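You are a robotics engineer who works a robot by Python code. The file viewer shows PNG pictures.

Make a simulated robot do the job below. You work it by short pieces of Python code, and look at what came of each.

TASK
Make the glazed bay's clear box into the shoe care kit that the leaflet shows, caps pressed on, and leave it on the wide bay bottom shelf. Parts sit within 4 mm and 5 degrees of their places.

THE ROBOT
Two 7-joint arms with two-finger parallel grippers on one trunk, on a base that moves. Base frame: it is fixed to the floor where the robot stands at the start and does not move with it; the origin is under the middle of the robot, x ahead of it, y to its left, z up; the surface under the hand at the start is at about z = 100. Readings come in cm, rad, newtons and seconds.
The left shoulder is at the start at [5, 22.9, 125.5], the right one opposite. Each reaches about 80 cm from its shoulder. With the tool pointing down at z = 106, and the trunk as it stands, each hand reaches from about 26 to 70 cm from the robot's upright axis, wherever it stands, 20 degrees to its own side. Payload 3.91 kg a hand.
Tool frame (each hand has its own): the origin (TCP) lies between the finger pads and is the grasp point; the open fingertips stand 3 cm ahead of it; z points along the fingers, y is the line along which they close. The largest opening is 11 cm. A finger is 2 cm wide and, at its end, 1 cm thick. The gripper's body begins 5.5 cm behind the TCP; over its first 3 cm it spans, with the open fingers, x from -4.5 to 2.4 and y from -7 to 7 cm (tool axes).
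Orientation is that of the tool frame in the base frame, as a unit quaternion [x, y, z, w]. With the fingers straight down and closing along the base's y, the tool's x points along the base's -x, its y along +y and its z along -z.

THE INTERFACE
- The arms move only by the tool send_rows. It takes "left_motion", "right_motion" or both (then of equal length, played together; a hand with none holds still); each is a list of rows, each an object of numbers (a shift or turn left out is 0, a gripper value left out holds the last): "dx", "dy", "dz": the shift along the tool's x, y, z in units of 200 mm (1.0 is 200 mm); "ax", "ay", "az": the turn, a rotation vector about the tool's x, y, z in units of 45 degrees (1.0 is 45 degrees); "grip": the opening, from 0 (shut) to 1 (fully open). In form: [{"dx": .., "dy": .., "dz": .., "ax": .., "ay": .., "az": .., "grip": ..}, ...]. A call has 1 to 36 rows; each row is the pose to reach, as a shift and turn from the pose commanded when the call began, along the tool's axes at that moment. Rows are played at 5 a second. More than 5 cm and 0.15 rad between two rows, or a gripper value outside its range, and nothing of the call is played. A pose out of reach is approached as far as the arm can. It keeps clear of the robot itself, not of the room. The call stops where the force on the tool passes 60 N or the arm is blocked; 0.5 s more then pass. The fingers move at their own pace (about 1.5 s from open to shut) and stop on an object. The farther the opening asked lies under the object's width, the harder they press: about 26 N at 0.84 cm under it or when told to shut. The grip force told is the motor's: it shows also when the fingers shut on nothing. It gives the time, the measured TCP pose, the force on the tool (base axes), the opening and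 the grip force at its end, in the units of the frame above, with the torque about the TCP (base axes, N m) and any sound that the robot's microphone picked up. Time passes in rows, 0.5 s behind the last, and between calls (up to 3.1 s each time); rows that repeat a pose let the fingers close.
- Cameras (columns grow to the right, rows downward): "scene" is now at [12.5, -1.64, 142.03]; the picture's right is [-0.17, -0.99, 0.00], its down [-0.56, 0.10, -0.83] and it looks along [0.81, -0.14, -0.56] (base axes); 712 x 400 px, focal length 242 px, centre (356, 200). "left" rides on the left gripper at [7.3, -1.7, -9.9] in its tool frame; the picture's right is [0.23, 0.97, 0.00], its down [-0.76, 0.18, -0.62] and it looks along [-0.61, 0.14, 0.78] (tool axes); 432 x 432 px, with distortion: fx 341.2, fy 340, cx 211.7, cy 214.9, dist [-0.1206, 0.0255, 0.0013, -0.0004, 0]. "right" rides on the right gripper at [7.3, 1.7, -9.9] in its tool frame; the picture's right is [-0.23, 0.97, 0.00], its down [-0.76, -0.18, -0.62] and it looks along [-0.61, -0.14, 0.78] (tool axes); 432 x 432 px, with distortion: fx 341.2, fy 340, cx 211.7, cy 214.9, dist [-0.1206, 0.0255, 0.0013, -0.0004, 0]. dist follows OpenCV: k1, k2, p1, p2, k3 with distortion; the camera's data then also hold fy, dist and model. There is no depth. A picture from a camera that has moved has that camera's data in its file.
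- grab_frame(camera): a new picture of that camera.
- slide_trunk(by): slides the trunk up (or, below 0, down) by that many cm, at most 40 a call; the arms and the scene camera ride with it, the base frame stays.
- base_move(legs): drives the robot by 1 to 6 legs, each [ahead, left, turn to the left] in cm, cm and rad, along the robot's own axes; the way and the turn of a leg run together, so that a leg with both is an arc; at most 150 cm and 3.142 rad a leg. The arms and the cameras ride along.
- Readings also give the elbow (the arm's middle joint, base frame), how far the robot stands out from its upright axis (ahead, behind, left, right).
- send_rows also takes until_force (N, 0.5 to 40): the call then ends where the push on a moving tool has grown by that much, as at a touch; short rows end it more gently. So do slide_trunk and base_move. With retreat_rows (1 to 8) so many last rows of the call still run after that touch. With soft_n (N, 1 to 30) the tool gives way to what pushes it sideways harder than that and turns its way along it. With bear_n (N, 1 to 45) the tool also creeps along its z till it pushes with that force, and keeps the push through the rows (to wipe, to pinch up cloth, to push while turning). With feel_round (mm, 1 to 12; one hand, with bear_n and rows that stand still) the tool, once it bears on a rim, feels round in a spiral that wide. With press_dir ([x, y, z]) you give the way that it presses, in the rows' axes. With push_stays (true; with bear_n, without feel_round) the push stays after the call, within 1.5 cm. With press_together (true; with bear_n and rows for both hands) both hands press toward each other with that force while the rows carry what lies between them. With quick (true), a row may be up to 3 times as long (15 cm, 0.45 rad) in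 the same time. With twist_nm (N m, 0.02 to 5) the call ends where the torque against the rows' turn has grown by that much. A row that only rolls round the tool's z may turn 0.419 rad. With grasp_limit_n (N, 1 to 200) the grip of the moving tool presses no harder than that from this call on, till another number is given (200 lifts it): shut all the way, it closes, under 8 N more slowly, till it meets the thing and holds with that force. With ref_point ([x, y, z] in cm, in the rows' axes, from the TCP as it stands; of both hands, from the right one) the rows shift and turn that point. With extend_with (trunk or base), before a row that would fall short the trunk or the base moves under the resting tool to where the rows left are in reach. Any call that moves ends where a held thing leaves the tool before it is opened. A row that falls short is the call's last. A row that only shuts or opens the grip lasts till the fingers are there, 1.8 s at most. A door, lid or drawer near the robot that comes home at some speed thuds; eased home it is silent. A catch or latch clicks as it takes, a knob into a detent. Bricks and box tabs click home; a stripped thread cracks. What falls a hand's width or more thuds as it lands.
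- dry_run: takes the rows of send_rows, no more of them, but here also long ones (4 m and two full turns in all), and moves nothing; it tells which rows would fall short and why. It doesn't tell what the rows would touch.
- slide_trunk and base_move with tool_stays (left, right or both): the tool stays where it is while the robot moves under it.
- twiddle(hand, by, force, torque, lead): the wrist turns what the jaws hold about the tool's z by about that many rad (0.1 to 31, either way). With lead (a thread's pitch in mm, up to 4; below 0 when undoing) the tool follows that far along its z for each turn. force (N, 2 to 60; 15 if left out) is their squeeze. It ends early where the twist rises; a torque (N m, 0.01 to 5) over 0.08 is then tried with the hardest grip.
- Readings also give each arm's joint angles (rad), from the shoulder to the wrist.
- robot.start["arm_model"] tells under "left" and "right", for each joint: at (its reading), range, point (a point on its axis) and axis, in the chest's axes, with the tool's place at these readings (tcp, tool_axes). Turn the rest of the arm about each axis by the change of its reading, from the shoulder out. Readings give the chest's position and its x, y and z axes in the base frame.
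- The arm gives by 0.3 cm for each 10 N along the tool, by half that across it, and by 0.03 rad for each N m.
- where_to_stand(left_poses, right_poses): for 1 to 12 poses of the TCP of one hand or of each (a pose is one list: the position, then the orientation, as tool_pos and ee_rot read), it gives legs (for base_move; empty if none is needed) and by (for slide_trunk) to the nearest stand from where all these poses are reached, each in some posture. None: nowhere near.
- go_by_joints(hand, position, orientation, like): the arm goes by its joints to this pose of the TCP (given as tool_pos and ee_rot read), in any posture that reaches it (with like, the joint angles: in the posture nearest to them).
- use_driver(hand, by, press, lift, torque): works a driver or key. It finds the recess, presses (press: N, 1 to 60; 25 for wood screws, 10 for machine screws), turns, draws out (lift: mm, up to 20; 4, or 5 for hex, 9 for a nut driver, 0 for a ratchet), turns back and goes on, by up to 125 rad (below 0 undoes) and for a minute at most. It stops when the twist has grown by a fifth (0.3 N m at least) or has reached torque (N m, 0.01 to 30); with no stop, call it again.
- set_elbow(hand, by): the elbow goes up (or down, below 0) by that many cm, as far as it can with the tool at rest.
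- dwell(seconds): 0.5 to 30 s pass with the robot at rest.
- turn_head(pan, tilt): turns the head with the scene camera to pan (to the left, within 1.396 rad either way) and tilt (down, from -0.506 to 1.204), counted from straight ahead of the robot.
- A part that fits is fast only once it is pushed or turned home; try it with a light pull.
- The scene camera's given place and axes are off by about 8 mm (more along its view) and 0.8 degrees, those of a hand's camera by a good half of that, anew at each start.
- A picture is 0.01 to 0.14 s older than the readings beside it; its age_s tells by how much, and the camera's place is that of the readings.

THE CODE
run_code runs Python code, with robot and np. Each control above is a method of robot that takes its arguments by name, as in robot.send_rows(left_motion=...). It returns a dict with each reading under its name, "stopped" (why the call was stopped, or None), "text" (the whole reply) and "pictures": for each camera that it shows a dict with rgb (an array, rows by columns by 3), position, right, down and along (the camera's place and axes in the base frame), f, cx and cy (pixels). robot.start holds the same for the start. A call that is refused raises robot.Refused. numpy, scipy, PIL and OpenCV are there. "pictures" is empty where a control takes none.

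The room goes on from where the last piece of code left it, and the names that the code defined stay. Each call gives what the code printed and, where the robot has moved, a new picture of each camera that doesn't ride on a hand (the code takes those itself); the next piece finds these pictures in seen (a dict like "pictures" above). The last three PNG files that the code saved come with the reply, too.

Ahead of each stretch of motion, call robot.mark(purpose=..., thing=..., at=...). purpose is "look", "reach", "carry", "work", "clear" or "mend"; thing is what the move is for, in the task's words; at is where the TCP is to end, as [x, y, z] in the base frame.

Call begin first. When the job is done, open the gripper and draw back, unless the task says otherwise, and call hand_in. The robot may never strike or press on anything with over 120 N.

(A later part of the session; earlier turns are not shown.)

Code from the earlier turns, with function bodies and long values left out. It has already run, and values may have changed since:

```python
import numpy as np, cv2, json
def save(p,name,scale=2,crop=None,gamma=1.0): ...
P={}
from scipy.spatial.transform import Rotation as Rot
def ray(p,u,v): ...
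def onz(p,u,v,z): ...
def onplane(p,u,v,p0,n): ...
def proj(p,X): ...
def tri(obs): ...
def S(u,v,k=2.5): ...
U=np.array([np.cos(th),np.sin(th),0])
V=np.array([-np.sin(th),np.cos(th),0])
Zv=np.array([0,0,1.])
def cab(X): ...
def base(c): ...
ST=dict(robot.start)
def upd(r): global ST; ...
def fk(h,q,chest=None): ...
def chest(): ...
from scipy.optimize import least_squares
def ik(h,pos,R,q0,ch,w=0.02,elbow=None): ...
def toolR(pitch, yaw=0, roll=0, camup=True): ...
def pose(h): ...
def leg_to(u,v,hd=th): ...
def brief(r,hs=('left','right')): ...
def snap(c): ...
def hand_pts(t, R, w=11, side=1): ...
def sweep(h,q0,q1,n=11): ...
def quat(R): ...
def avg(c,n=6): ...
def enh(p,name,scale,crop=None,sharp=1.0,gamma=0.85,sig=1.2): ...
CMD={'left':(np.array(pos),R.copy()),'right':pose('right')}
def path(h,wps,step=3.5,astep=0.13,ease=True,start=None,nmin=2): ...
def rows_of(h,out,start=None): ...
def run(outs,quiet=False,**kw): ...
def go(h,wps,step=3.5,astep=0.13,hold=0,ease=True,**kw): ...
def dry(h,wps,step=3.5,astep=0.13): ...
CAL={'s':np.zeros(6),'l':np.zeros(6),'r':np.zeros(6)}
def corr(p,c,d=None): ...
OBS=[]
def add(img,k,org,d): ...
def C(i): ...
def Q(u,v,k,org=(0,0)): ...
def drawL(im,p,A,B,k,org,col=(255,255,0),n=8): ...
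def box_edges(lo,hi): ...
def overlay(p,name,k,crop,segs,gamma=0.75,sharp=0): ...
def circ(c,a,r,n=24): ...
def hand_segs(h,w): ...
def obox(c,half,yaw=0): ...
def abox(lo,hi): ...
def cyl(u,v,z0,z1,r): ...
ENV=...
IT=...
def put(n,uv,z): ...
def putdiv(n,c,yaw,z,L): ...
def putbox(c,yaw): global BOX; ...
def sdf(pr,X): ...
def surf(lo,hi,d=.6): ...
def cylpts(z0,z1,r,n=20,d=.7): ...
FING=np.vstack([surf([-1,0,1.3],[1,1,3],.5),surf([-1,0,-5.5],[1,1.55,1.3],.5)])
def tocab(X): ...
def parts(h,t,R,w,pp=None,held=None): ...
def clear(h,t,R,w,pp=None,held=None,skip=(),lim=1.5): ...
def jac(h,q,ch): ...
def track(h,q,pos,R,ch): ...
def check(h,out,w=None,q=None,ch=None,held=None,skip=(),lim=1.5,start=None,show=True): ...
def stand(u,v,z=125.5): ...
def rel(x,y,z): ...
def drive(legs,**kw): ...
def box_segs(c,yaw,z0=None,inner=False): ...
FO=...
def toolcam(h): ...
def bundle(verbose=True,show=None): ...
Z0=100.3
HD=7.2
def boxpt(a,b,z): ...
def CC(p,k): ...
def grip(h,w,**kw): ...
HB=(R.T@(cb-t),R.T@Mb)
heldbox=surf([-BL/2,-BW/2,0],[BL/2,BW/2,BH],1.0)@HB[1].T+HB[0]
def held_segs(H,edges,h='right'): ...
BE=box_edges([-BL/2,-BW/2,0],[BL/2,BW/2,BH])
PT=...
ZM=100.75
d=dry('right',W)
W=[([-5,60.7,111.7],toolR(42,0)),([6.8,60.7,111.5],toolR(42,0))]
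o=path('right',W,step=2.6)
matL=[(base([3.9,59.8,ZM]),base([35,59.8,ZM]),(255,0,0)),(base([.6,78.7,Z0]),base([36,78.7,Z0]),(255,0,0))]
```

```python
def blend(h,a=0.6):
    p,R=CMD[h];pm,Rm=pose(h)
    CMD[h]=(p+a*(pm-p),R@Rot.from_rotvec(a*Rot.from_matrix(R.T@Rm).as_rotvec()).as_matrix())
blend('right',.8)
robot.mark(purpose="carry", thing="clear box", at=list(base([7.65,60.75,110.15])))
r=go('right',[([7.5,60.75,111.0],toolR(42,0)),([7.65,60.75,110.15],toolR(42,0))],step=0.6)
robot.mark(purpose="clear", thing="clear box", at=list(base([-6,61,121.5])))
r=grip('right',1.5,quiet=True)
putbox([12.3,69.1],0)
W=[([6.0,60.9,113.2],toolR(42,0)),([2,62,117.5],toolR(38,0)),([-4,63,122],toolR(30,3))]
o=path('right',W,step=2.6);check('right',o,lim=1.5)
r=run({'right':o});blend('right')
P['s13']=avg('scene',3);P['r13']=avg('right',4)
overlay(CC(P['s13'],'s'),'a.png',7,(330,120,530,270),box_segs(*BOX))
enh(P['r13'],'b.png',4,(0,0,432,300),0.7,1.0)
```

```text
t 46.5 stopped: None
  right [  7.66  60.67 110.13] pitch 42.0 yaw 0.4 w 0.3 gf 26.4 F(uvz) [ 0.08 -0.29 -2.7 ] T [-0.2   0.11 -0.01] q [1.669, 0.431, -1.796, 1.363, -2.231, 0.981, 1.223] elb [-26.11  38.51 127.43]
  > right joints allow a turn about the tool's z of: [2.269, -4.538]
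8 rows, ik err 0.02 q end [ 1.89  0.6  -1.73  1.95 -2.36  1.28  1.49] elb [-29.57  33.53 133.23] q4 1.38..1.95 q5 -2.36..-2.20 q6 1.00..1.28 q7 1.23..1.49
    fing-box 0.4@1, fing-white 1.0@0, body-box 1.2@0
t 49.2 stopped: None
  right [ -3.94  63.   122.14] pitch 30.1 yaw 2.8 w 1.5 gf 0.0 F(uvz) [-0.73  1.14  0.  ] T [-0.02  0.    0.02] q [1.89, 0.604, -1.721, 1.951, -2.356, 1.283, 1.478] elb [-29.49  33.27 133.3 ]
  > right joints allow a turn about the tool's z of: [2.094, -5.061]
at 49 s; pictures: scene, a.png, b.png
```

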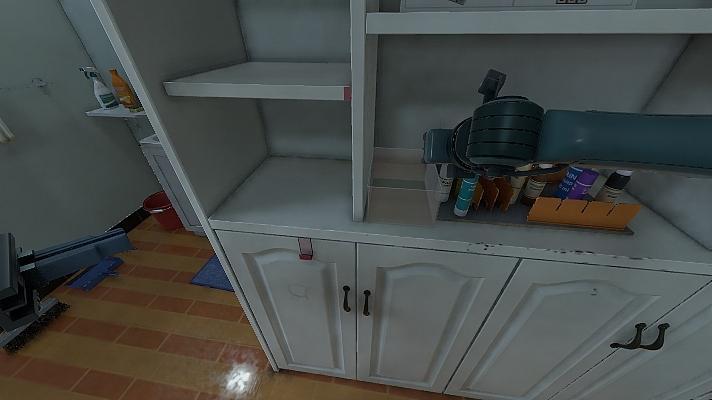

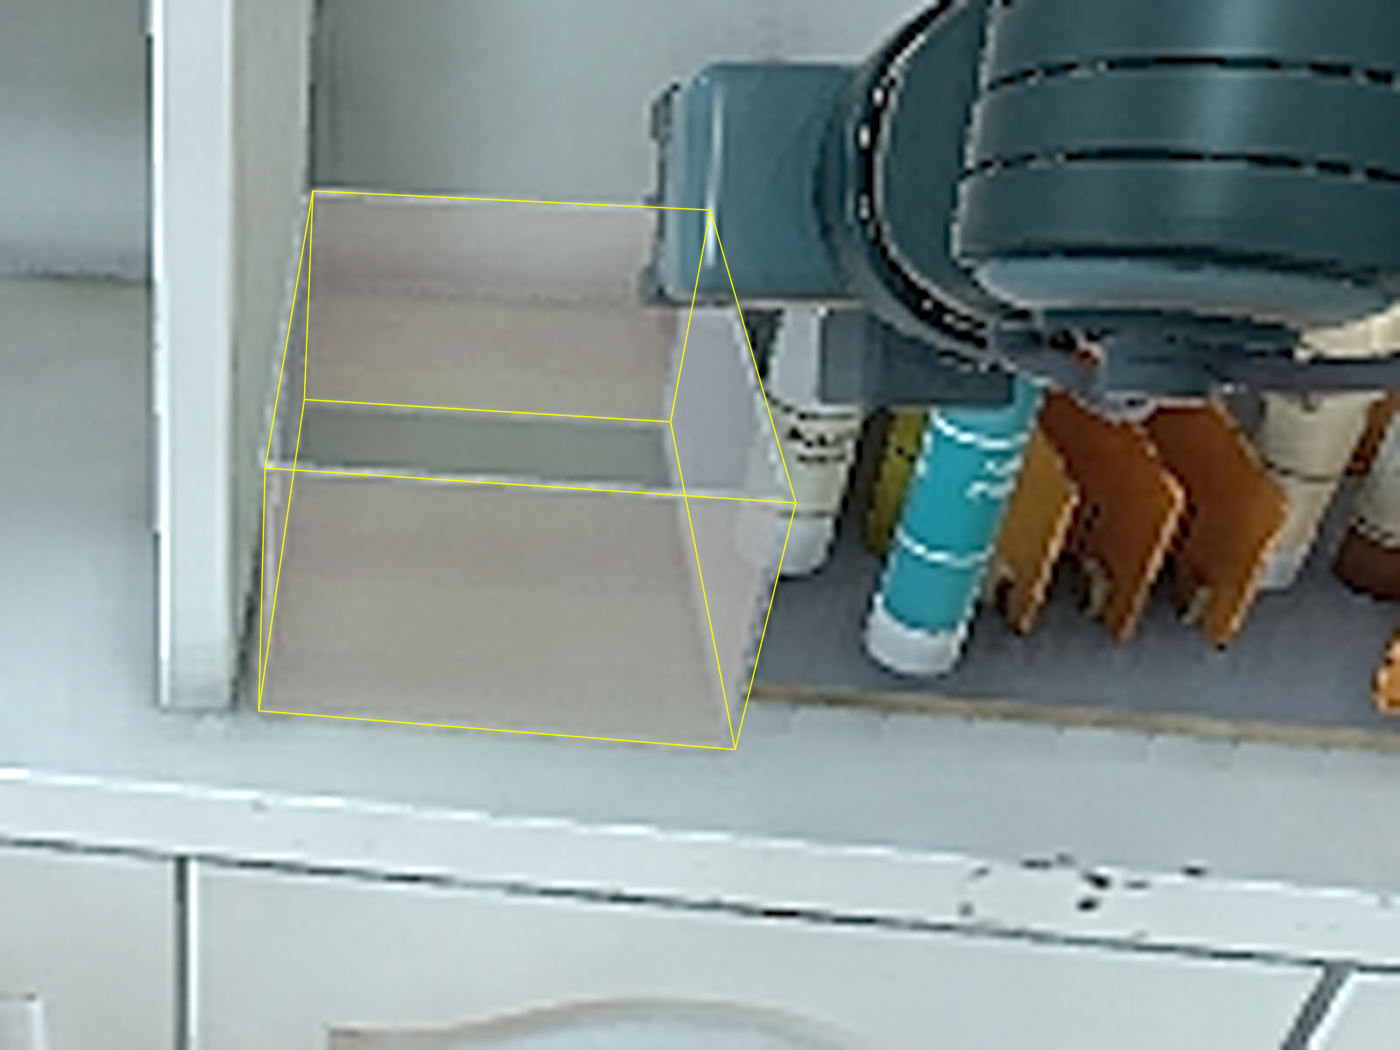

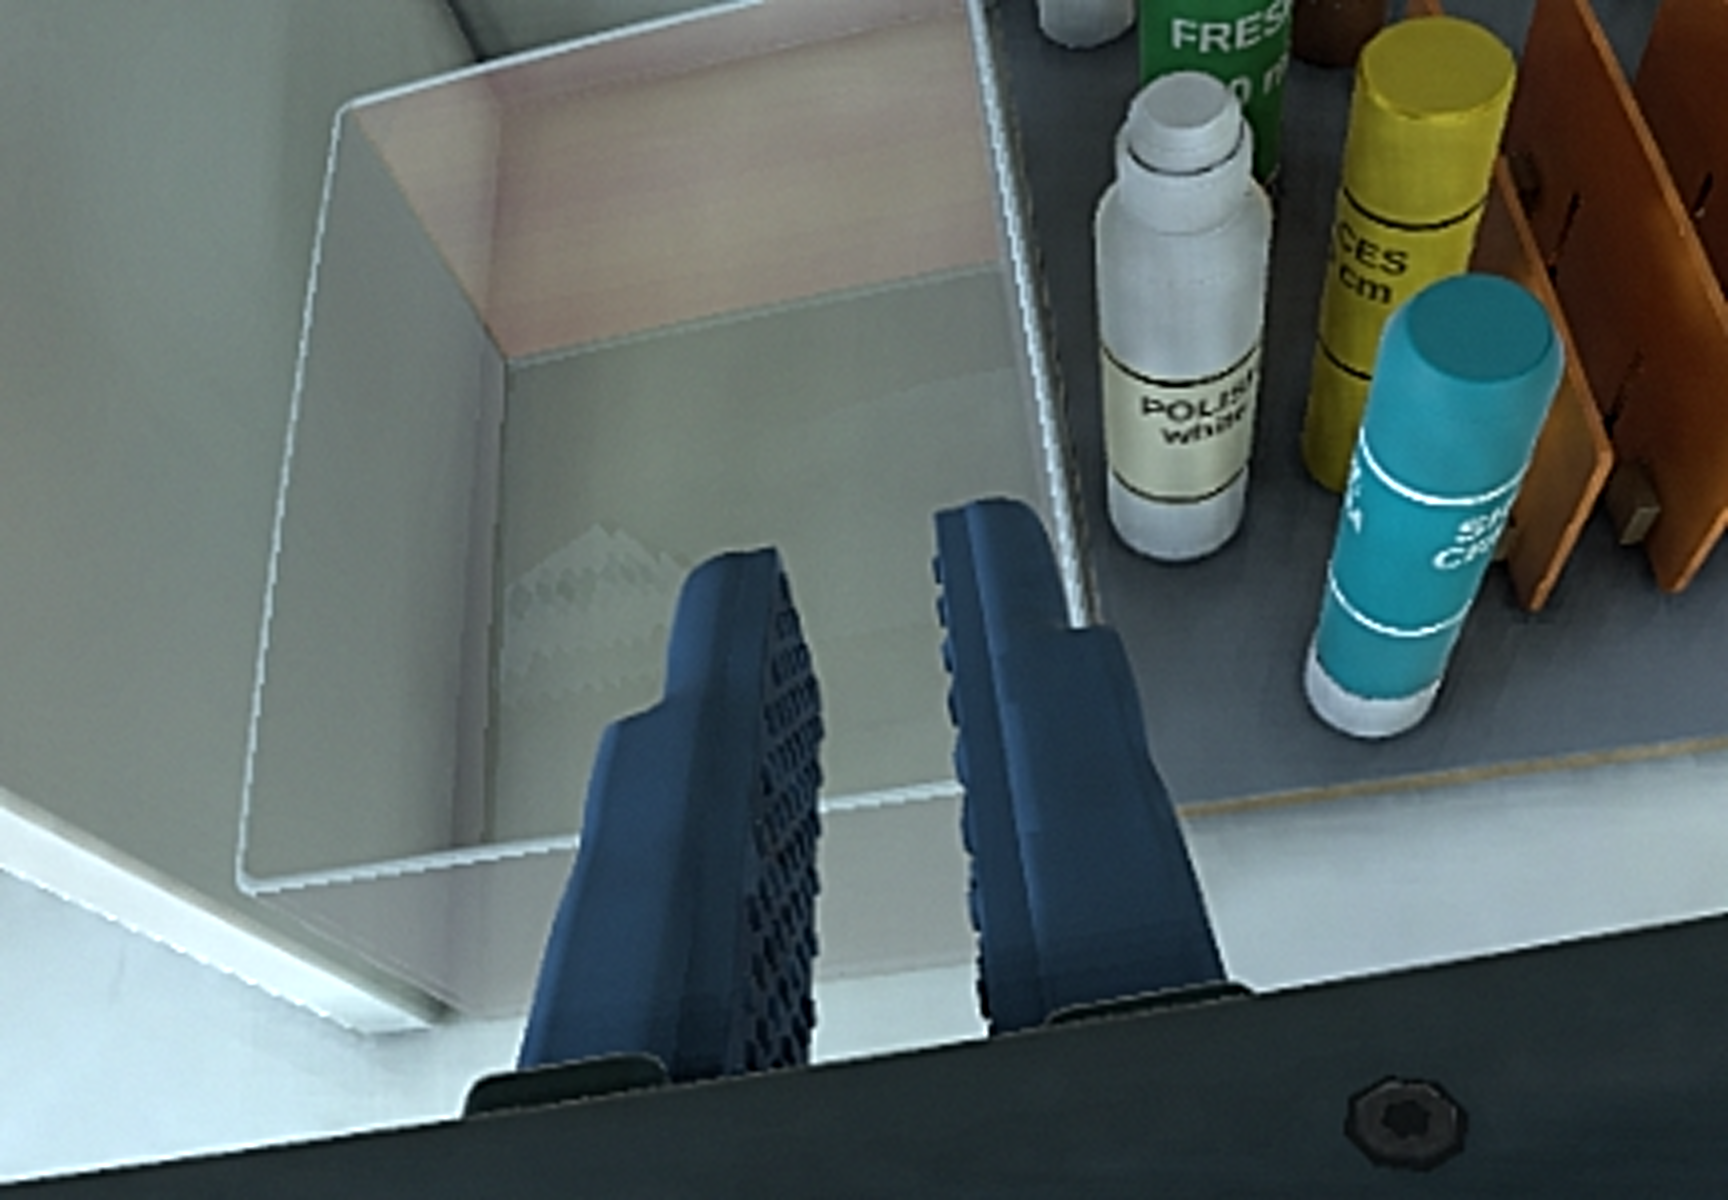

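```python
ch=stand(-40,53);dlt=ch[0]-chest()[0];dlt[2]=0
for h in('right','left'):
    t,R=pose(h);_,_,pp=fk(h,ST[h+'_joint angles'],chest())
    print(h,[{k:round(float(v),1) for k,v in clear(h,t+a*dlt,R,1.5,pp+a*dlt,lim=2.5).items()} for a in(.3,.6,1)])
robot.mark(purpose="reach", thing="long divider", at=list(base([16,44,122])))
r=drive([leg_to(-40,53)])
upd(robot.turn_head(pan=0.0,tilt=0.75))
P['s14']=avg('scene',4);P['r14']=avg('right',4);P['l14']=avg('left',3)
enh(P['s14'],'a.png',3.5,(130,40,640,330),0,.75)
enh(P['r14'],'b.png',4,(0,0,432,300),0.7,.8)
enh(P['l14'],'c.png',2.5,(0,0,432,300),0.7,.9)
```

```text
right [{}, {}, {}]
left [{}, {}, {}]
t 51.6 stopped: None
  left [ -9.19  88.98 119.16] pitch 8.3 yaw -32.9 w 0.53 gf 0.2 F(uvz) [ 0.34 -0.11  0.1 ] T [-0.03  0.03  0.  ] q [0.972, 2.351, -1.456, 2.421, 0.625, 0.597, -2.327] elb [-50.9   99.39 136.27]
  right [ 16.97  43.62 122.08] pitch 30.1 yaw 2.7 w 1.5 gf 0.1 F(uvz) [ 1.34 -0.35  0.3 ] T [ 0.01 -0.03  0.01] q [1.89, 0.604, -1.721, 1.951, -2.356, 1.283, 1.477] elb [ -8.58  14.44 132.88]
base [-39.21  52.95 125.02] [27.72, 47.34, -0.27] [59.2, 29.5, 52.5, 44.9]
at 53 s; pictures: scene, a.png, b.png, c.png
```

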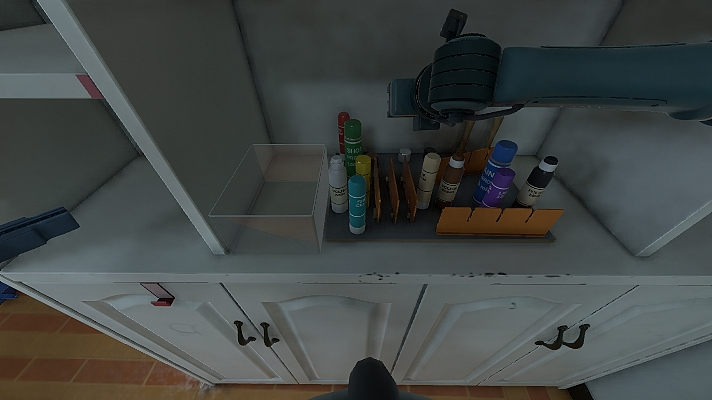

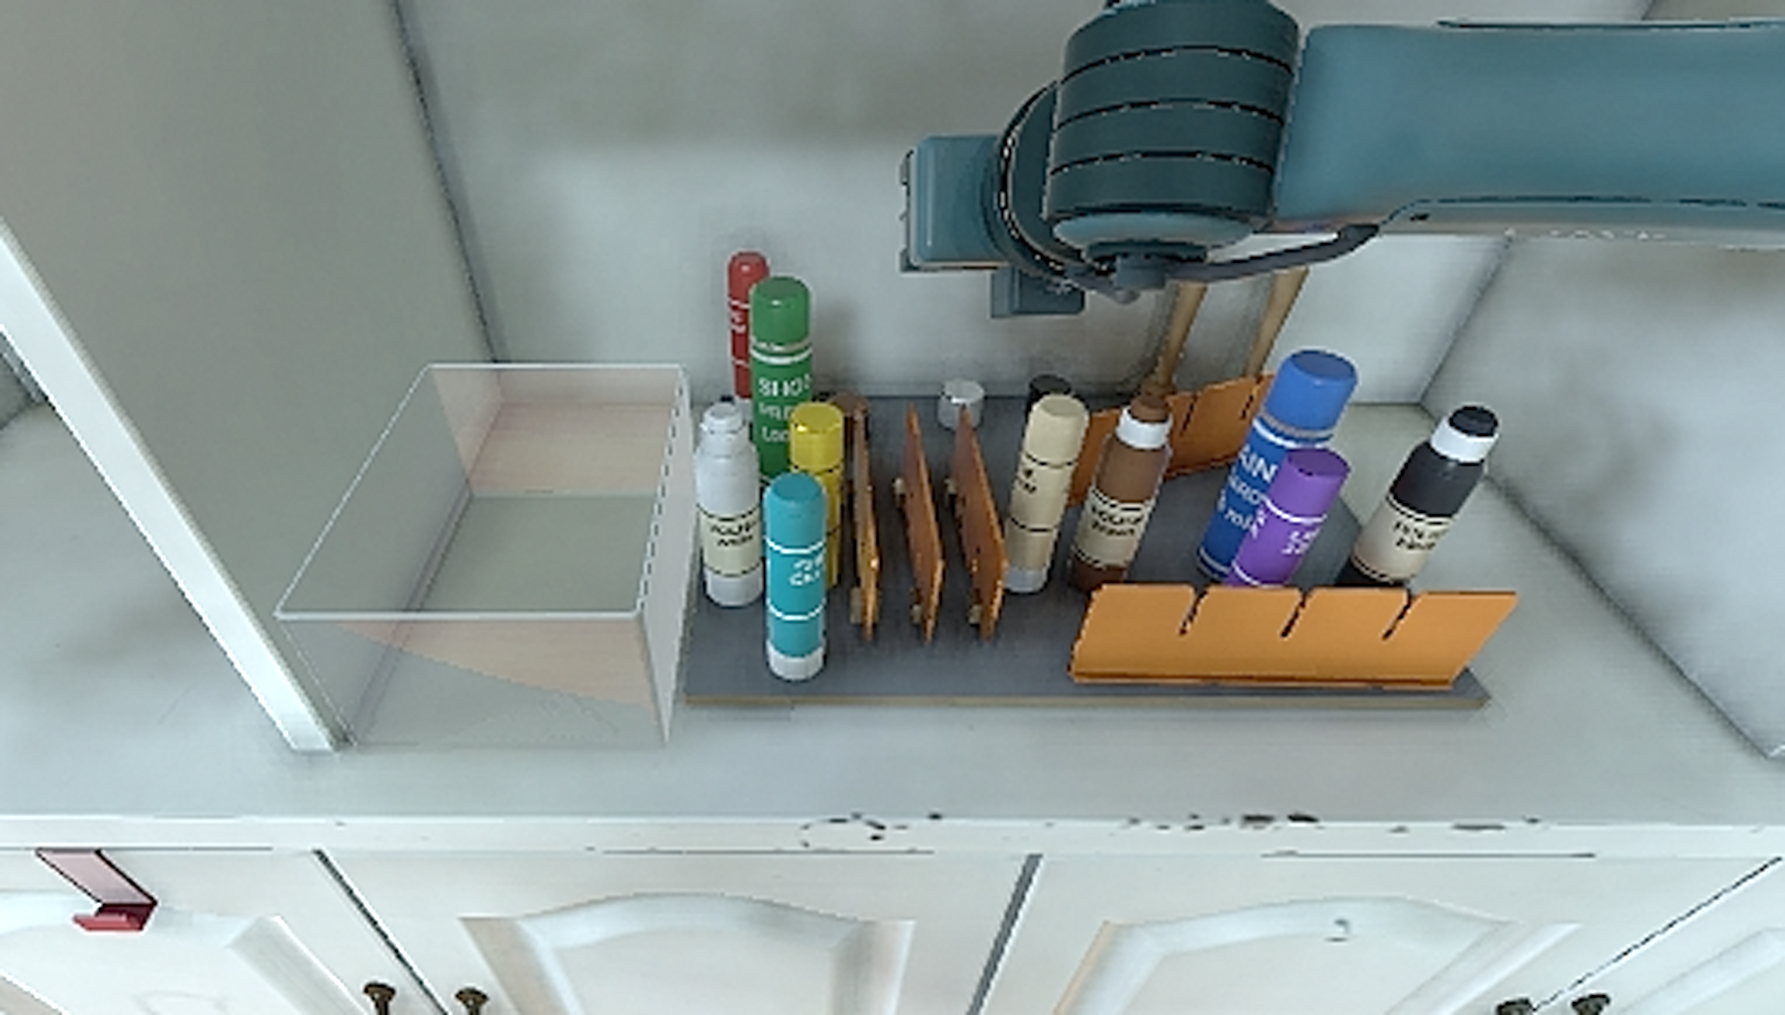

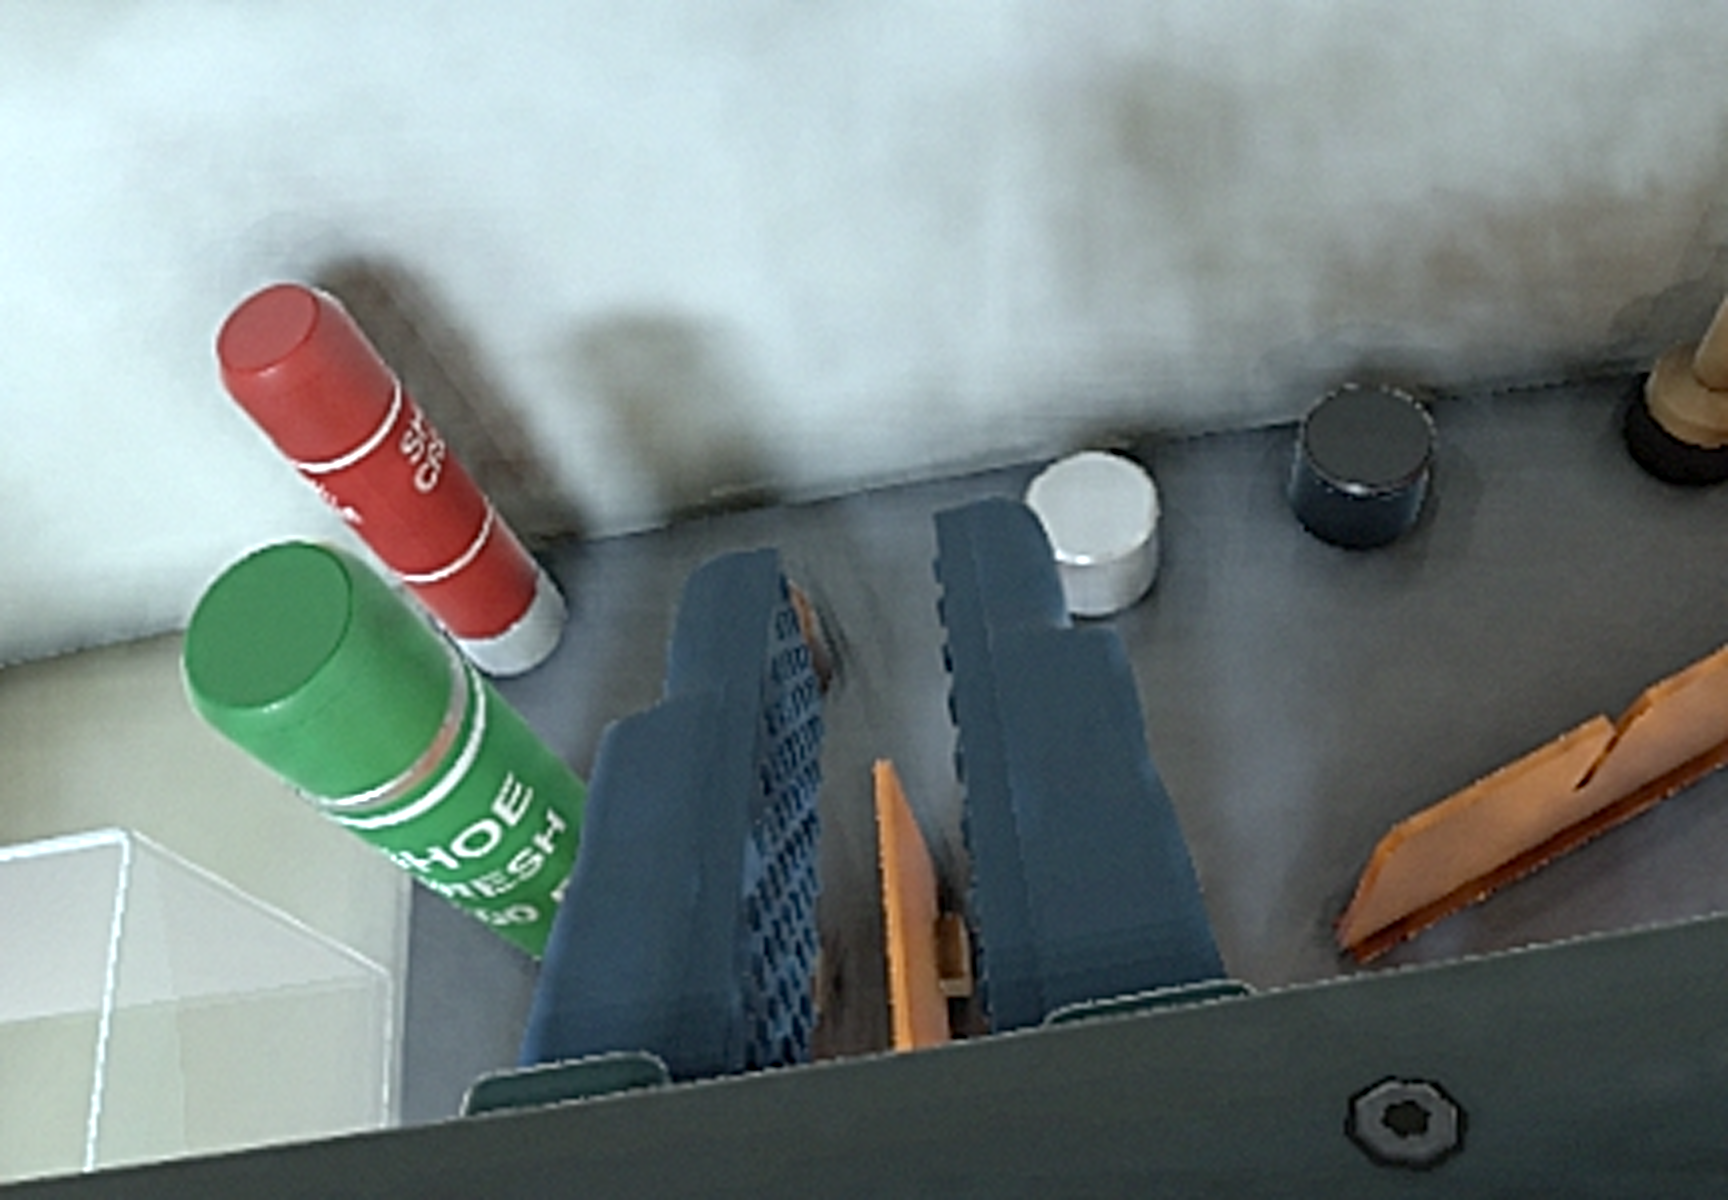

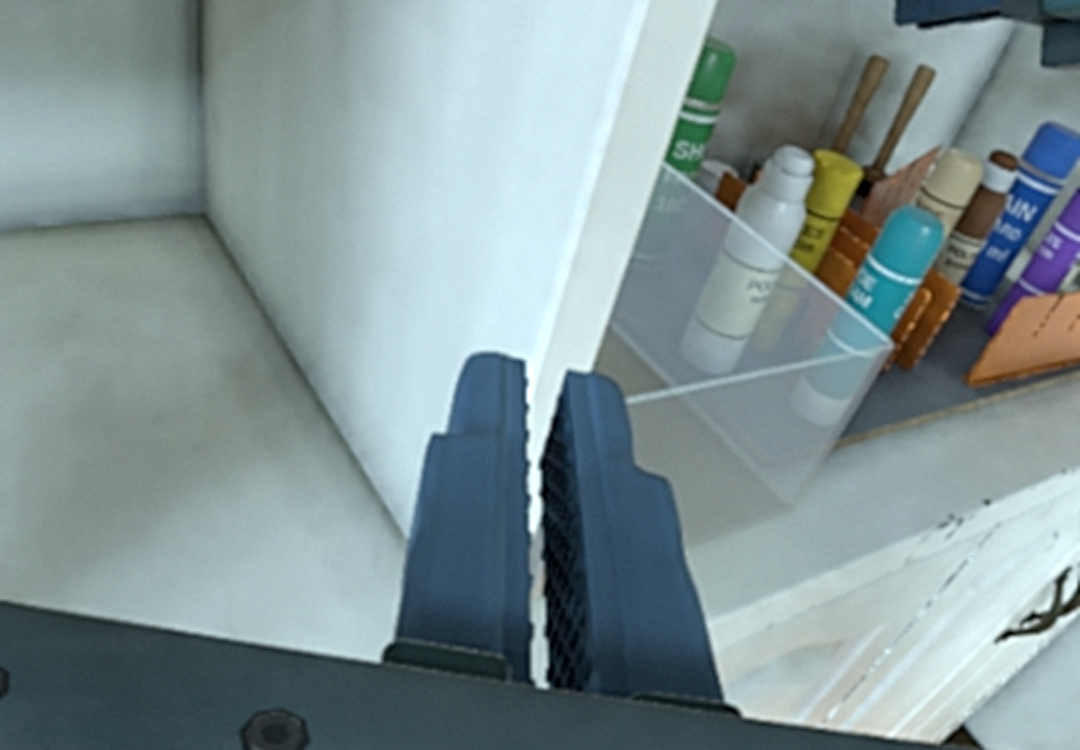

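```python
add('r13',4,(0,0),dict(b2BL=(343,105),b2FL=(245,886),white=(1184,101),yellow=(1437,62),teal=(1478,329),c1ft=(1608,455),c1fb=(1535,610),c2fb=(1677,592),pLr=(437,1022),pLl=(362,1037)))
add('r14',4,(0,0),dict(red=(270,328),green=(270,622),capw=(1092,500),capk=(1366,432),c2bt=(882,762),L2tl=(1395,826),L2s1=(1580,787),b2BR=(126,833)))
add('s14',3.5,(130,40),dict(b2BL=(429,366),b2BR=(683,368),b2FL=(278,614),b2FR=(638,614),matFL=(684,697),matFR=(1489,698),red=(747,259),green=(779,290),white=(723,411),yellow=(817,416),teal=(795,486),beige=(1059,407),brown=(1151,408),blue=(1322,364),purple=(1315,461),black=(1474,417),capw=(961,389),capk=(1048,385),capb=(848,402),L1tl=(1096,584),L1tr=(1519,593),L1s1=(1183,633),L1s2=(1285,635),L1s3=(1387,637),c1ft=(873,566),c2ft=(938,566),c3ft=(1003,565),c1bt=(860,400),c2bt=(912,403),c3bt=(963,405),c1fb=(868,638),c2fb=(929,639),c3fb=(989,639),pLr=(338,750),pLl=(292,750),dgap0=(320,850),dgap1=(1035,855)))
add('l14',2.5,(0,0),dict(b2FR=(891,346),white=(793,156),yellow=(836,162),teal=(917,218),beige=(957,160),brown=(1003,158),blue=(1058,133),br1=(877,60),br2=(925,70)))
add('s13',7,(330,120),dict(b2BL=(311,192),b2FL=(264,465),b2FR=(791,500)))
FO+=[('r',1.5,-1,1,Q(776,548,4)),('r',1.5,-1,-1,Q(820,700,4)),('r',1.5,1,1,Q(935,515,4))]
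PT,DP=bundle(verbose=False)
for n in PT:
    if not n.startswith(('bx','leaf','back','gsh')): print(n,cab(PT[n]),'max %.1f'%max(np.linalg.norm(proj(C(i),PT[n])[0]-[u,v]) for i,m,u,v in OBS if m==n),end=' | ')
print()
for img,k,d,uvs in(('l5',4,'c3',[(997,435),(1022,560)]),('l5',4,'c2',[(893,425),(913,550)]),('r13',4,'c2',[(1578,195),(1640,355)])):
    v_=cab(PT[d+'ft'])[1]+.15
    print(img,d,[cab(onplane(C(img),*Q(*uv,k),base([0,v_,0]),V)) for uv in uvs])
print('L2tl',cab(onz(C('r14'),*Q(1395,826,4),107.9)))
```

```text
s [-0.32 -0.41  1.2 ] [-0.21 -0.27  0.18]
l [-0.25  0.13 -0.14] [0.34 0.64 0.2 ]
r [-0.25  0.42  0.42] [-0.34 -0.06 -0.13]
finger [-0.06  0.07 -0.07] [0.3, 0.4, 0.2, 0.4, 0.3, 0.5, 0.5, 0.2, 0.3, 0.4, 0.9, 0.2, 0.2, 0.3]
L1s1 [  5.38  32.14 104.57] max 0.8 | L1s2 [  5.14  26.67 104.7 ] max 1.2 | L1s3 [  5.03  21.13 104.66] max 0.4 | L1tl [  5.8   37.6  108.01] max 1.3 | L1tr [  5.28  15.67 107.99] max 1.3 | L2s1 [ 22.42  31.08 104.77] max 0.2 | L2s3 [ 26.5   20.73 104.61] max 0.3 | L2tr [ 28.83  15.82 107.99] max 0.6 | b2BL [ 23.03  77.62 111.08] max 0.2 | b2BR [ 23.28  61.01 110.86] max 0.6 | b2FL [  0.81  77.55 110.96] max 0.3 | b2FR [  0.88  60.74 110.96] max 0.3 | beige [ 14.05  38.86 113.61] max 1.7 | black [ 12.66  16.99 113.95] max 0.8 | blue [ 15.14  24.95 115.71] max 1.4 | br1 [ 33.49  24.18 113.41] max 0.5 | br2 [ 32.62  17.89 113.45] max 0.5 | brown [ 13.67  34.08 113.99] max 0.9 | c1bt [ 23.67  49.15 107.86] max 0.7 | c1fb [  7.85  49.09 101.3 ] max 0.9 | c1ft [  7.84  49.16 107.7 ] max 1.1 | c2bt [ 23.88  45.56 107.63] max 0.3 | c2fb [  7.84  45.53 101.33] max 0.7 | c2ft [  7.75  45.61 107.75] max 1.0 | c3bt [ 23.95  41.97 107.49] max 0.2 | c3fb [  7.99  41.94 101.14] max 0.8 | c3ft [  7.71  42.06 107.69] max 0.9 | capb [ 30.14  49.57 103.64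] max 0.4 | capk [ 33.19  33.21 103.42] max 0.6 | capw [ 32.28  40.33 103.53] max 0.8 | dgap0 [-2.91 79.87 96.08] max 0.6 | dgap1 [-3.16 40.32 96.11] max 0.9 | dgap2 [-3.28  0.   96.1 ] max 0.9 | green [ 24.3   54.55 115.71] max 0.7 | matBL [ 34.55  59.71 101.26] max 2.7 | matFL [  3.96  59.82 100.65] max 1.6 | matFR [  3.98  13.94 100.61] max 2.2 | pLl [  0.62  81.15 100.3 ] max 0.7 | pLr [  0.65  78.74 100.35] max 2.9 | pRl [  0.29   0.75 100.37] max 1.7 | pRr [  0.5   -1.91 100.21] max 1.1 | purple [  9.57  26.59 113.29] max 0.8 | red [ 33.37  57.   113.63] max 0.7 | shLb [  0.62  78.26 140.06] max 0.4 | shLt [  0.96  78.4  142.79] max 0.1 | teal [  6.7   53.49 113.77] max 2.5 | white [ 12.77  57.45 114.2 ] max 1.1 | yellow [ 13.7   52.32 113.36] max 0.6 | 
l5 c3 [array([ 18.37,  42.21, 104.27]), array([ 12.94,  42.21, 104.34])]
l5 c2 [array([ 18.5 ,  45.76, 104.13]), array([ 13.01,  45.76, 104.33])]
r13 c2 [array([ 18.53,  45.76, 104.19]), array([ 13.1 ,  45.76, 104.08])]
L2tl [ 20.95  35.85 107.9 ]
at 53 s; pictures: none, as the robot has not moved
```

```python
from scipy.ndimage import map_coordinates, gaussian_filter1d
def chan(p,kind):
    key='_'+kind
    im=(p['f32'] if 'f32' in p else p['rgb']).astype(np.float32)
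    if kind=='lum': return im.mean(2)
    if kind=='blue': return im[...,2]
    if kind=='orange': return im[...,0]-im[...,2]
    if kind=='nblue': return -im[...,2]
def find(p,I,X,T,mode,rng=3.0,thr=3.0,inward=None):
    """X points on model curves, T tangents; returns measured pixel, normal, ok. mode ridge / edge (I rises toward 'inward')"""
    uv=proj(p,X);t=proj(p,X+0.05*T)-uv;t/=np.linalg.norm(t,axis=1)[:,None]+1e-12;n=np.stack([-t[:,1],t[:,0]],1)
    if inward is not None: n*=np.sign(((proj(p,X+0.05*inward)-uv)*n).sum(1))[:,None]
    s_=np.arange(-rng-3,rng+3.01,.25);H,W_=I.shape[:2]
    G_=uv[:,None,None,:]+s_[None,:,None,None]*n[:,None,None,:]+np.array([-1.5,-.75,0,.75,1.5])[None,None,:,None]*t[:,None,None,:]
    if I.ndim==2: pr=map_coordinates(I,[G_[...,1],G_[...,0]],order=1,mode='nearest').mean(2)
    if mode=='ridge': rs=-gaussian_filter1d(pr,(3.5 if 'dist' not in p else 5.5),axis=1,order=2)*(3.5 if 'dist' not in p else 5.5)**2*2
    elif mode=='edge': rs=gaussian_filter1d(pr,3,axis=1,order=1)*8
    else:
        rs=np.sqrt(sum((gaussian_filter1d(map_coordinates(I[...,c],[G_[...,1],G_[...,0]],order=1,mode='nearest').mean(2),3,axis=1,order=1)*8)**2 for c in range(3)))
    m=np.abs(s_)<=rng;r2=np.where(m,rs,-1e9);k=r2.argmax(1);i=np.arange(len(k))
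    a,b,c=rs[i,k-1],rs[i,k],rs[i,k+1];off=s_[k]+.25*np.clip(.5*(a-c)/(a-2*b+c-1e-9),-1,1)
    Y=X-p['position'];ok=(b>thr)&(b>=a)&(b>=c)&(uv[:,0]>3)&(uv[:,0]<W_-4)&(uv[:,1]>3)&(uv[:,1]<H-4)&(Y@p['along']>2)
    if 'dist' in p: ok&=(np.hypot(Y@p['right'],Y@p['down'])/(Y@p['along'])<1.05)
    if 'mask' in p: ok&=~p['mask'][np.clip(uv[:,1].round().astype(int),0,H-1),np.clip(uv[:,0].round().astype(int),0,W_-1)]
    return uv+off[:,None]*n,n,ok
def mask_hand(p,h,w):
    tc=corr(toolcam(h),CAL[h[0]]);m=np.zeros((432,432),np.uint8)
    for Pn in (FING+[0,w/2,0],FING*[1,-1,1]-[0,w/2,0]):
        for sel in (Pn[:,2]>1.2,(Pn[:,2]<=1.35)&(Pn[:,2]>-4)):
            cv2.fillConvexPoly(m,cv2.convexHull(np.clip(proj(tc,Pn[sel]),-500,900).astype(np.int32)),1)
    cv2.fillConvexPoly(m,np.array([[0,290],[432,222],[432,432],[0,432]] if h=='right' else [[0,238],[432,298],[432,432],[0,432]],np.int32),1)
    p['mask']=cv2.dilate(m,np.ones((9,9),np.uint8))>0
def rim(x):
    cu,cv_,yaw,L,W_,z=x;a=np.radians(yaw);d=np.cos(a)*U+np.sin(a)*V;e=np.cross(Zv,d);c=base([cu,cv_,z]);X=[];T=[]
    for s_ in(1,-1):
        for f_ in np.linspace(-.45,.45,30): X.append(c+s_*e*W_/2+f_*L*d);T.append(d)
        for f_ in np.linspace(-.44,.44,24): X.append(c+s_*d*L/2+f_*W_*e);T.append(e)
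    return np.array(X),np.array(T)
def fit(model,x0,sig,cams,rngs=(4,2.5,1.5),verbose=True):
    """model(x, cam index) -> list of (X,T,channel,mode,inward,thr)"""
    x=np.array(x0,float);x0=x.copy();sig=np.array(sig,float)
    for rg in rngs:
        M=[]
        for ci,p in enumerate(cams):
            M.append([find(p,(p['f32'] if 'f32' in p else p['rgb'].astype(np.float32)) if kd=='rgb' else chan(p,kd),X,T,md,rg*(1 if 'dist' in p else .7),thr,inw) for X,T,kd,md,inw,thr in model(x,ci)])
        def f(y,split=False):
            e=[]
            for ci,p in enumerate(cams):
                e.append(np.concatenate([((proj(p,g[0])-m[0])*m[1]).sum(1)[m[2]] for g,m in zip(model(y,ci),M[ci])]))
            if split: return e
            return np.concatenate([np.concatenate(e)/0.5,(y-x0)/sig])
        x=least_squares(f,x,loss='cauchy',f_scale=1.2,x_scale=sig).x
    if verbose: print('fit',x,' '.join('%d:%.2f'%(len(e),np.median(np.abs(e)) if len(e) else 0) for e in f(x,True)))
    return x,M
for k,w in(('r13',1.5),('r14',1.5),('r7',3.0)): mask_hand(P[k],'right',w)
mask_hand(P['l14'],'left',.5)
rimM=lambda x,ci:[(*rim(x),'lum','ridge',None,2.5)]
xb,M=fit(rimM,[12.0,69.2,0,22.3,16.8,110.9],[.5,.5,1,.5,.5,.5],[C(i) for i in('r13','r14','s14','s13','l14')])
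for i in('r13','s14','s13'): fit(rimM,xb,[.5,.5,1,.5,.5,.001],[C(i)])
xo,_=fit(rimM,[18.74,-18.33,21.2,22.5,16.8,110.9],[.5,.5,1,.5,.5,.5],[C(i) for i in('r7','s1','s6','s7','s5')])
def rim_segs(x,col=(255,255,0)):
    cu,cv_,yaw,L,W_,z=x;a=np.radians(yaw);d=np.cos(a)*U+np.sin(a)*V;e=np.cross(Zv,d);c=base([cu,cv_,z]);K=[c+s1*d*L/2+s2*e*W_/2 for s1,s2 in((1,1),(1,-1),(-1,-1),(-1,1),(1,1))]
    return [(a,b,col) for a,b in zip(K,K[1:])]
overlay(C('s14'),'a.png',10,(195,130,345,265),rim_segs(xb,(255,0,0)))
overlay(C('r13'),'b.png',5,(40,0,300,240),rim_segs(xb,(255,0,0)),gamma=1)
```

```text
fit [ 11.92  69.31   0.3   22.37  16.85 111.04] 75:0.09 11:0.89 103:0.09 103:0.18 48:0.35
fit [ 11.9   69.31   0.25  22.36  16.83 111.04] 75:0.05
fit [ 11.92  69.33   0.4   22.42  16.83 111.04] 103:0.06
fit [ 11.8   69.36   0.64  22.28  16.85 111.04] 103:0.10
fit [ 18.42 -18.3   21.26  22.56  16.89 110.9 ] 61:0.06 90:0.12 63:0.10 56:0.08 46:0.08
at 53 s; pictures: a.png, b.png
```

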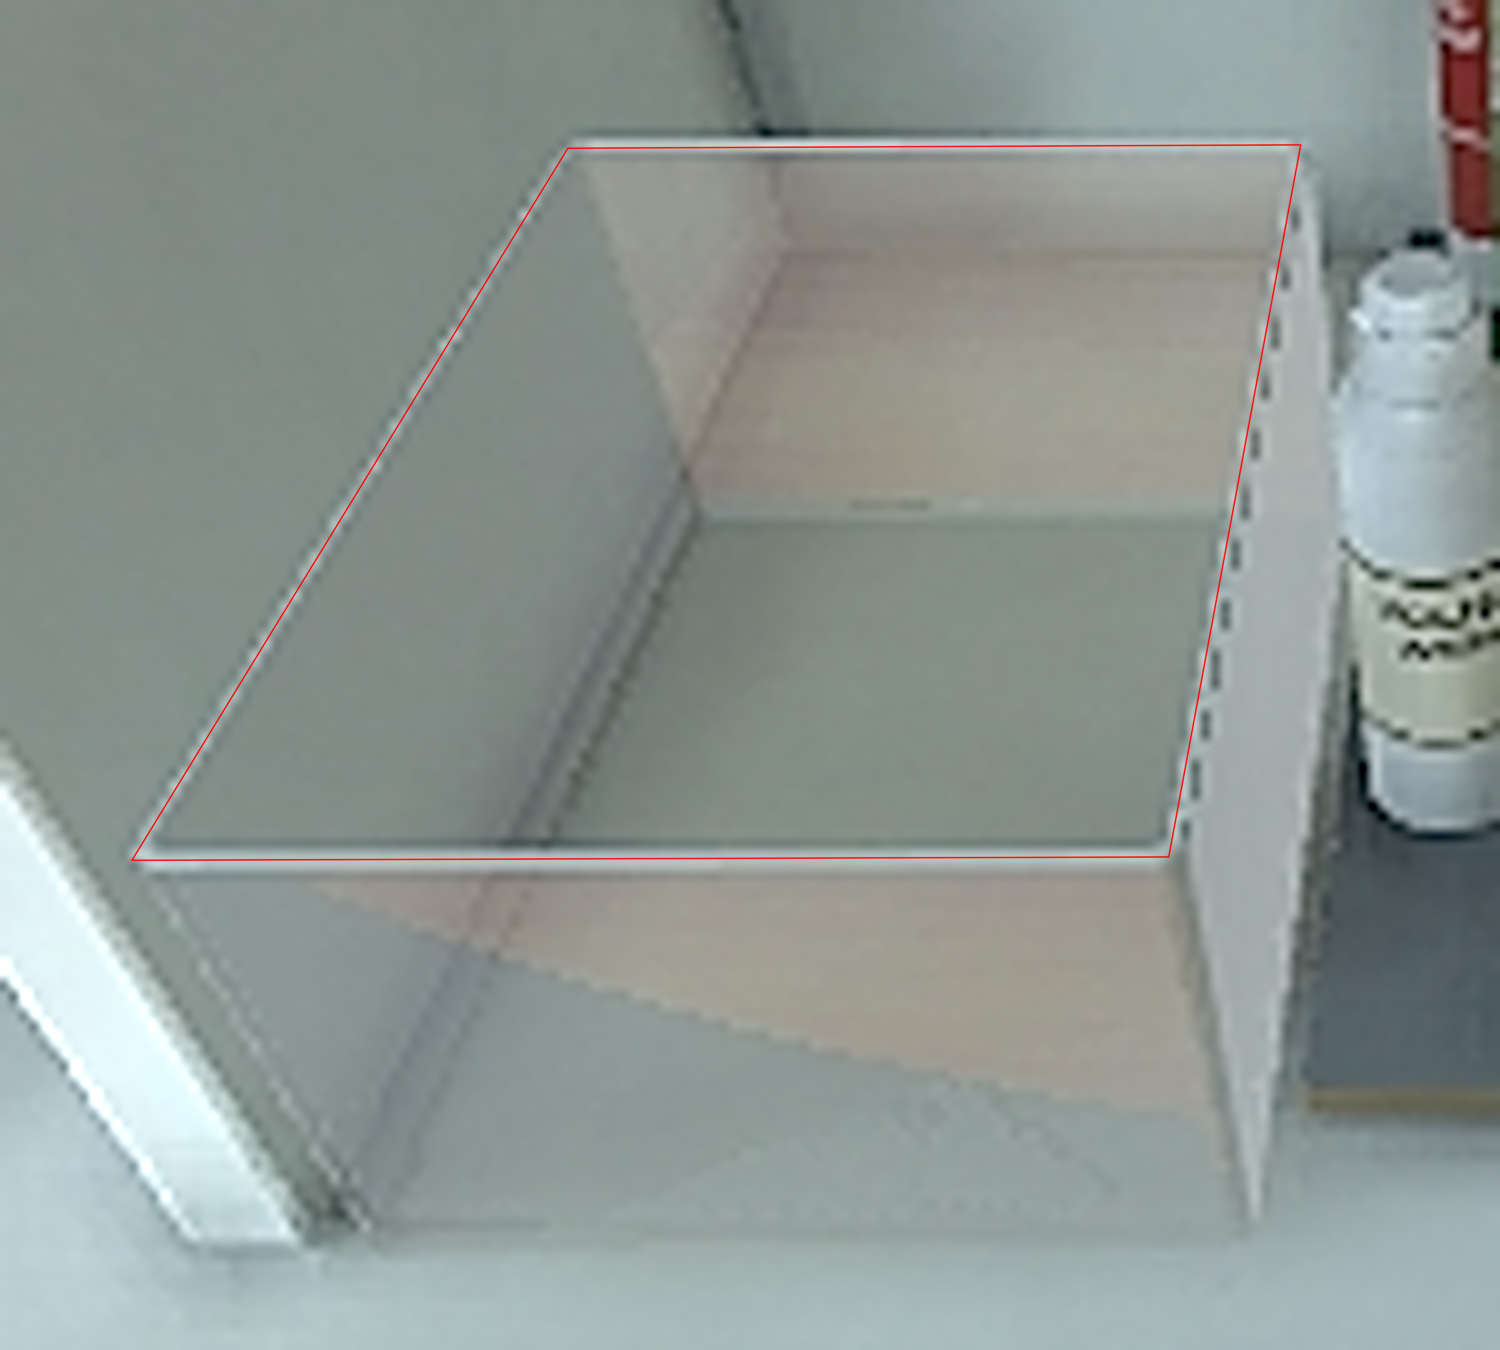

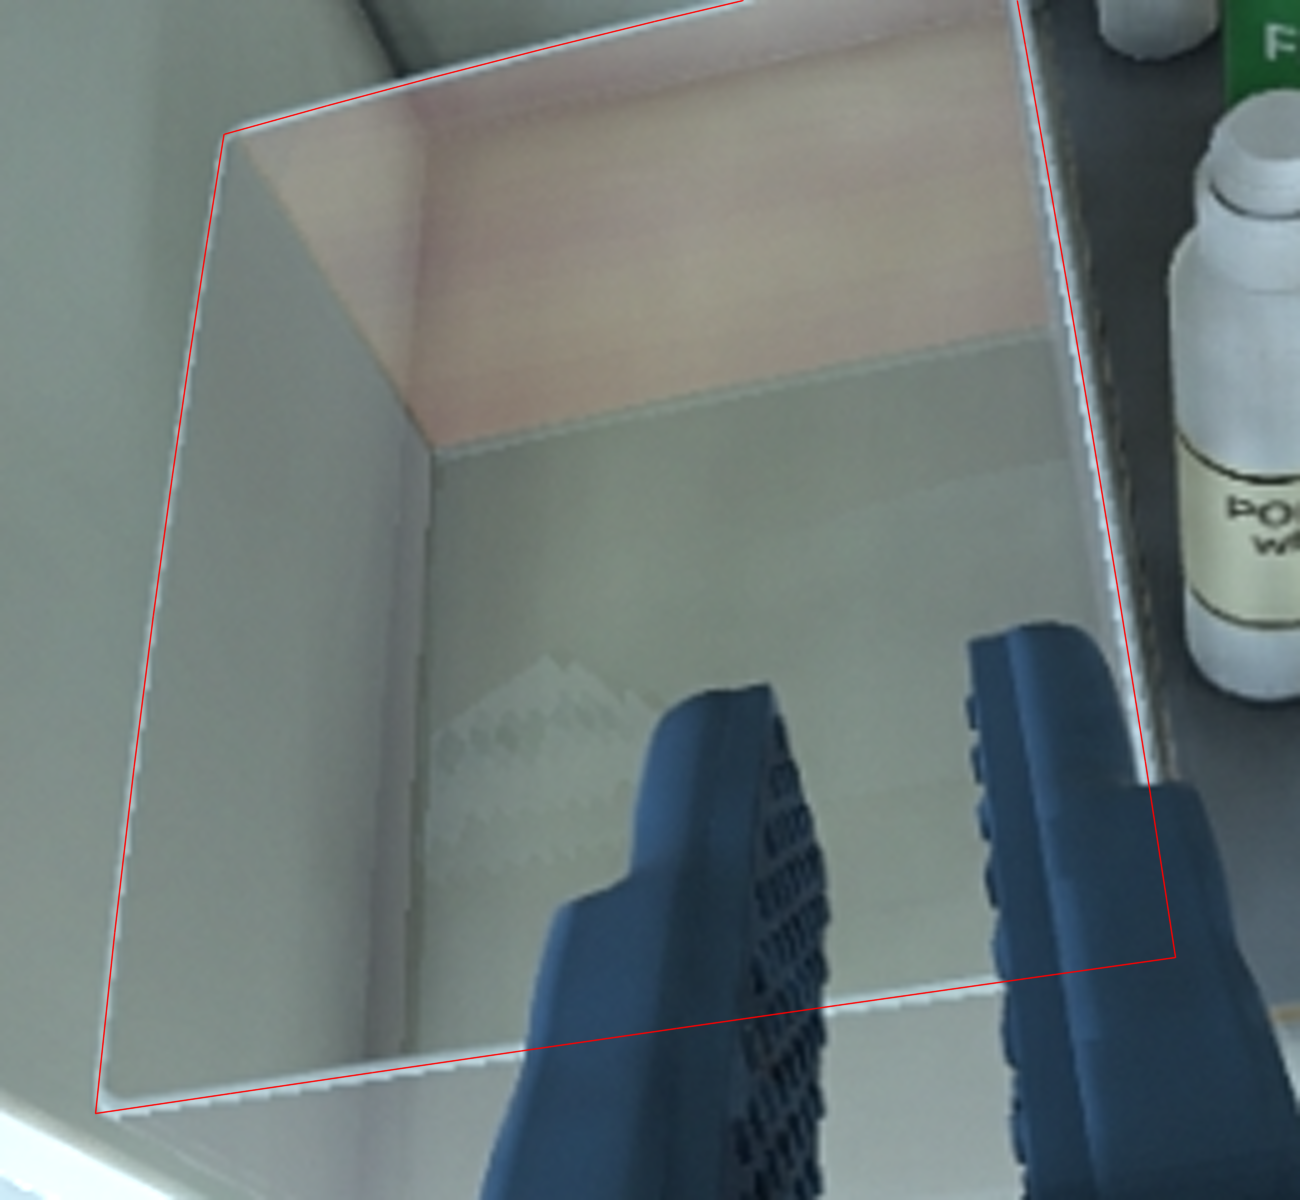

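```python
DT=0.3
def div_sil(p,c,M,L,H,zlo=0.8,bottom=False,n=26):
    """c: middle of top edge, M columns: along, across, up; silhouette samples"""
    d,e,w=M.T;cam=p['position'];X=[];T=[];N=[]
    def edge(a,b,n1,n2,k):
        for f_ in np.linspace(0,1,k):
            x=a+f_*(b-a)
            if ((cam-x)@n1>0)!=((cam-x)@n2>0): ok=1
            else: ok=0
            X.append(x);T.append((b-a)/np.linalg.norm(b-a)*ok+1e-9*d);N.append(-(n1+n2))
    for s_ in(1,-1):
        edge(c+s_*e*DT/2-d*(L/2-.6),c+s_*e*DT/2+d*(L/2-.6),w,s_*e,n)
        if bottom: edge(c+s_*e*DT/2-d*(L/2-.8)-H*w,c+s_*e*DT/2+d*(L/2-.8)-H*w,-w,s_*e,n)
        for t_ in(1,-1): edge(c+s_*e*DT/2+t_*d*L/2-.6*w,c+s_*e*DT/2+t_*d*L/2-(H-zlo)*w,t_*d,s_*e,10)
    return np.array(X),np.array(T),np.array(N)
def divpose(x):
    a=np.radians(x[3]);d=np.cos(a)*U+np.sin(a)*V;M=np.stack([d,np.cross(Zv,d),Zv],1)
    if len(x)>5: M=M@Rot.from_rotvec(np.radians([x[5],x[6] if len(x)>6 else 0,0])).as_matrix()
    return base(x[:3]),M
def fit_div(x0,sig,cams,bottom=False,rngs=(4,2.5,1.5),thr=8):
    keep=[np.linalg.norm(div_sil(p,*divpose(x0),x0[4],HD,bottom=bottom)[1],axis=1)>.5 for p in cams]
    def mod(x,ci):
        X,T,N=div_sil(cams[ci],*divpose(x),x[4],HD,bottom=bottom);X0,T0,N0=base0[ci];k=keep[ci]
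        return [(X[k],T0[k],'orange','edge',N0[k],thr)]
    base0=[div_sil(p,*divpose(x0),x0[4],HD,bottom=bottom) for p in cams]
    return fit(mod,x0,sig,cams,rngs)[0]
for k,w in(('r3',11),('r1',11)): mask_hand(P[k],'right',w)
for k,w in(('l1',11),('l3',11),('l5',11),('l10',.5)): mask_hand(P[k],'left',w)
xL1=fit_div([5.35,26.65,107.95,88.6,21.8],[.4,.4,.4,2,.5],[C(i) for i in('s14','s10','s5','s6','l10','l5','l3','r3')])
xL2=fit_div([24.8,25.85,107.95,111.5,xL1[4]],[.4,.4,.05,2,.02],[C(i) for i in('s14','s10','s5','r14','l5','s6')])
xC=[fit_div([15.8,v,107.8,0,16.2],[.4,.4,.4,2,.5],[C(i) for i in('s14','s10','s5','s6','l5','r13','r14')]) for v in(49.15,45.58,42.0)]
def div_segs(c,M,L,col=(0,255,255),H=None): return [(c+M@a,c+M@b,col) for a,b in box_edges([-L/2,-DT/2,-(H or HD)],[L/2,DT/2,0])]
overlay(C('s14'),'a.png',8,(370,130,580,250),sum([div_segs(*divpose(x),x[4]) for x in [xL1,xL2]+xC],[]))
```

```text
fit [  5.41  26.64 108.02  88.63  21.9 ] 45:0.10 46:0.13 45:0.12 44:0.19 46:0.17 24:0.36 19:0.42 16:0.17
fit [ 24.67  25.93 108.08 111.65  21.9 ] 14:0.23 13:0.11 22:0.20 17:0.04 32:0.15 21:0.14
fit [ 15.77  49.14 107.73  -0.    16.09] 37:0.21 35:0.37 36:0.15 40:0.16 37:0.21 25:0.53 0:0.00
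fit [ 15.76  45.55 107.71   0.13  16.22] 44:0.17 46:0.21 38:0.20 42:0.12 45:0.17 20:0.45 18:0.17
fit [ 15.81  41.95 107.74  -0.06  16.33] 43:0.10 46:0.16 24:0.16 23:0.15 46:0.19 3:0.37 0:0.00
at 53 s; pictures: a.png
```

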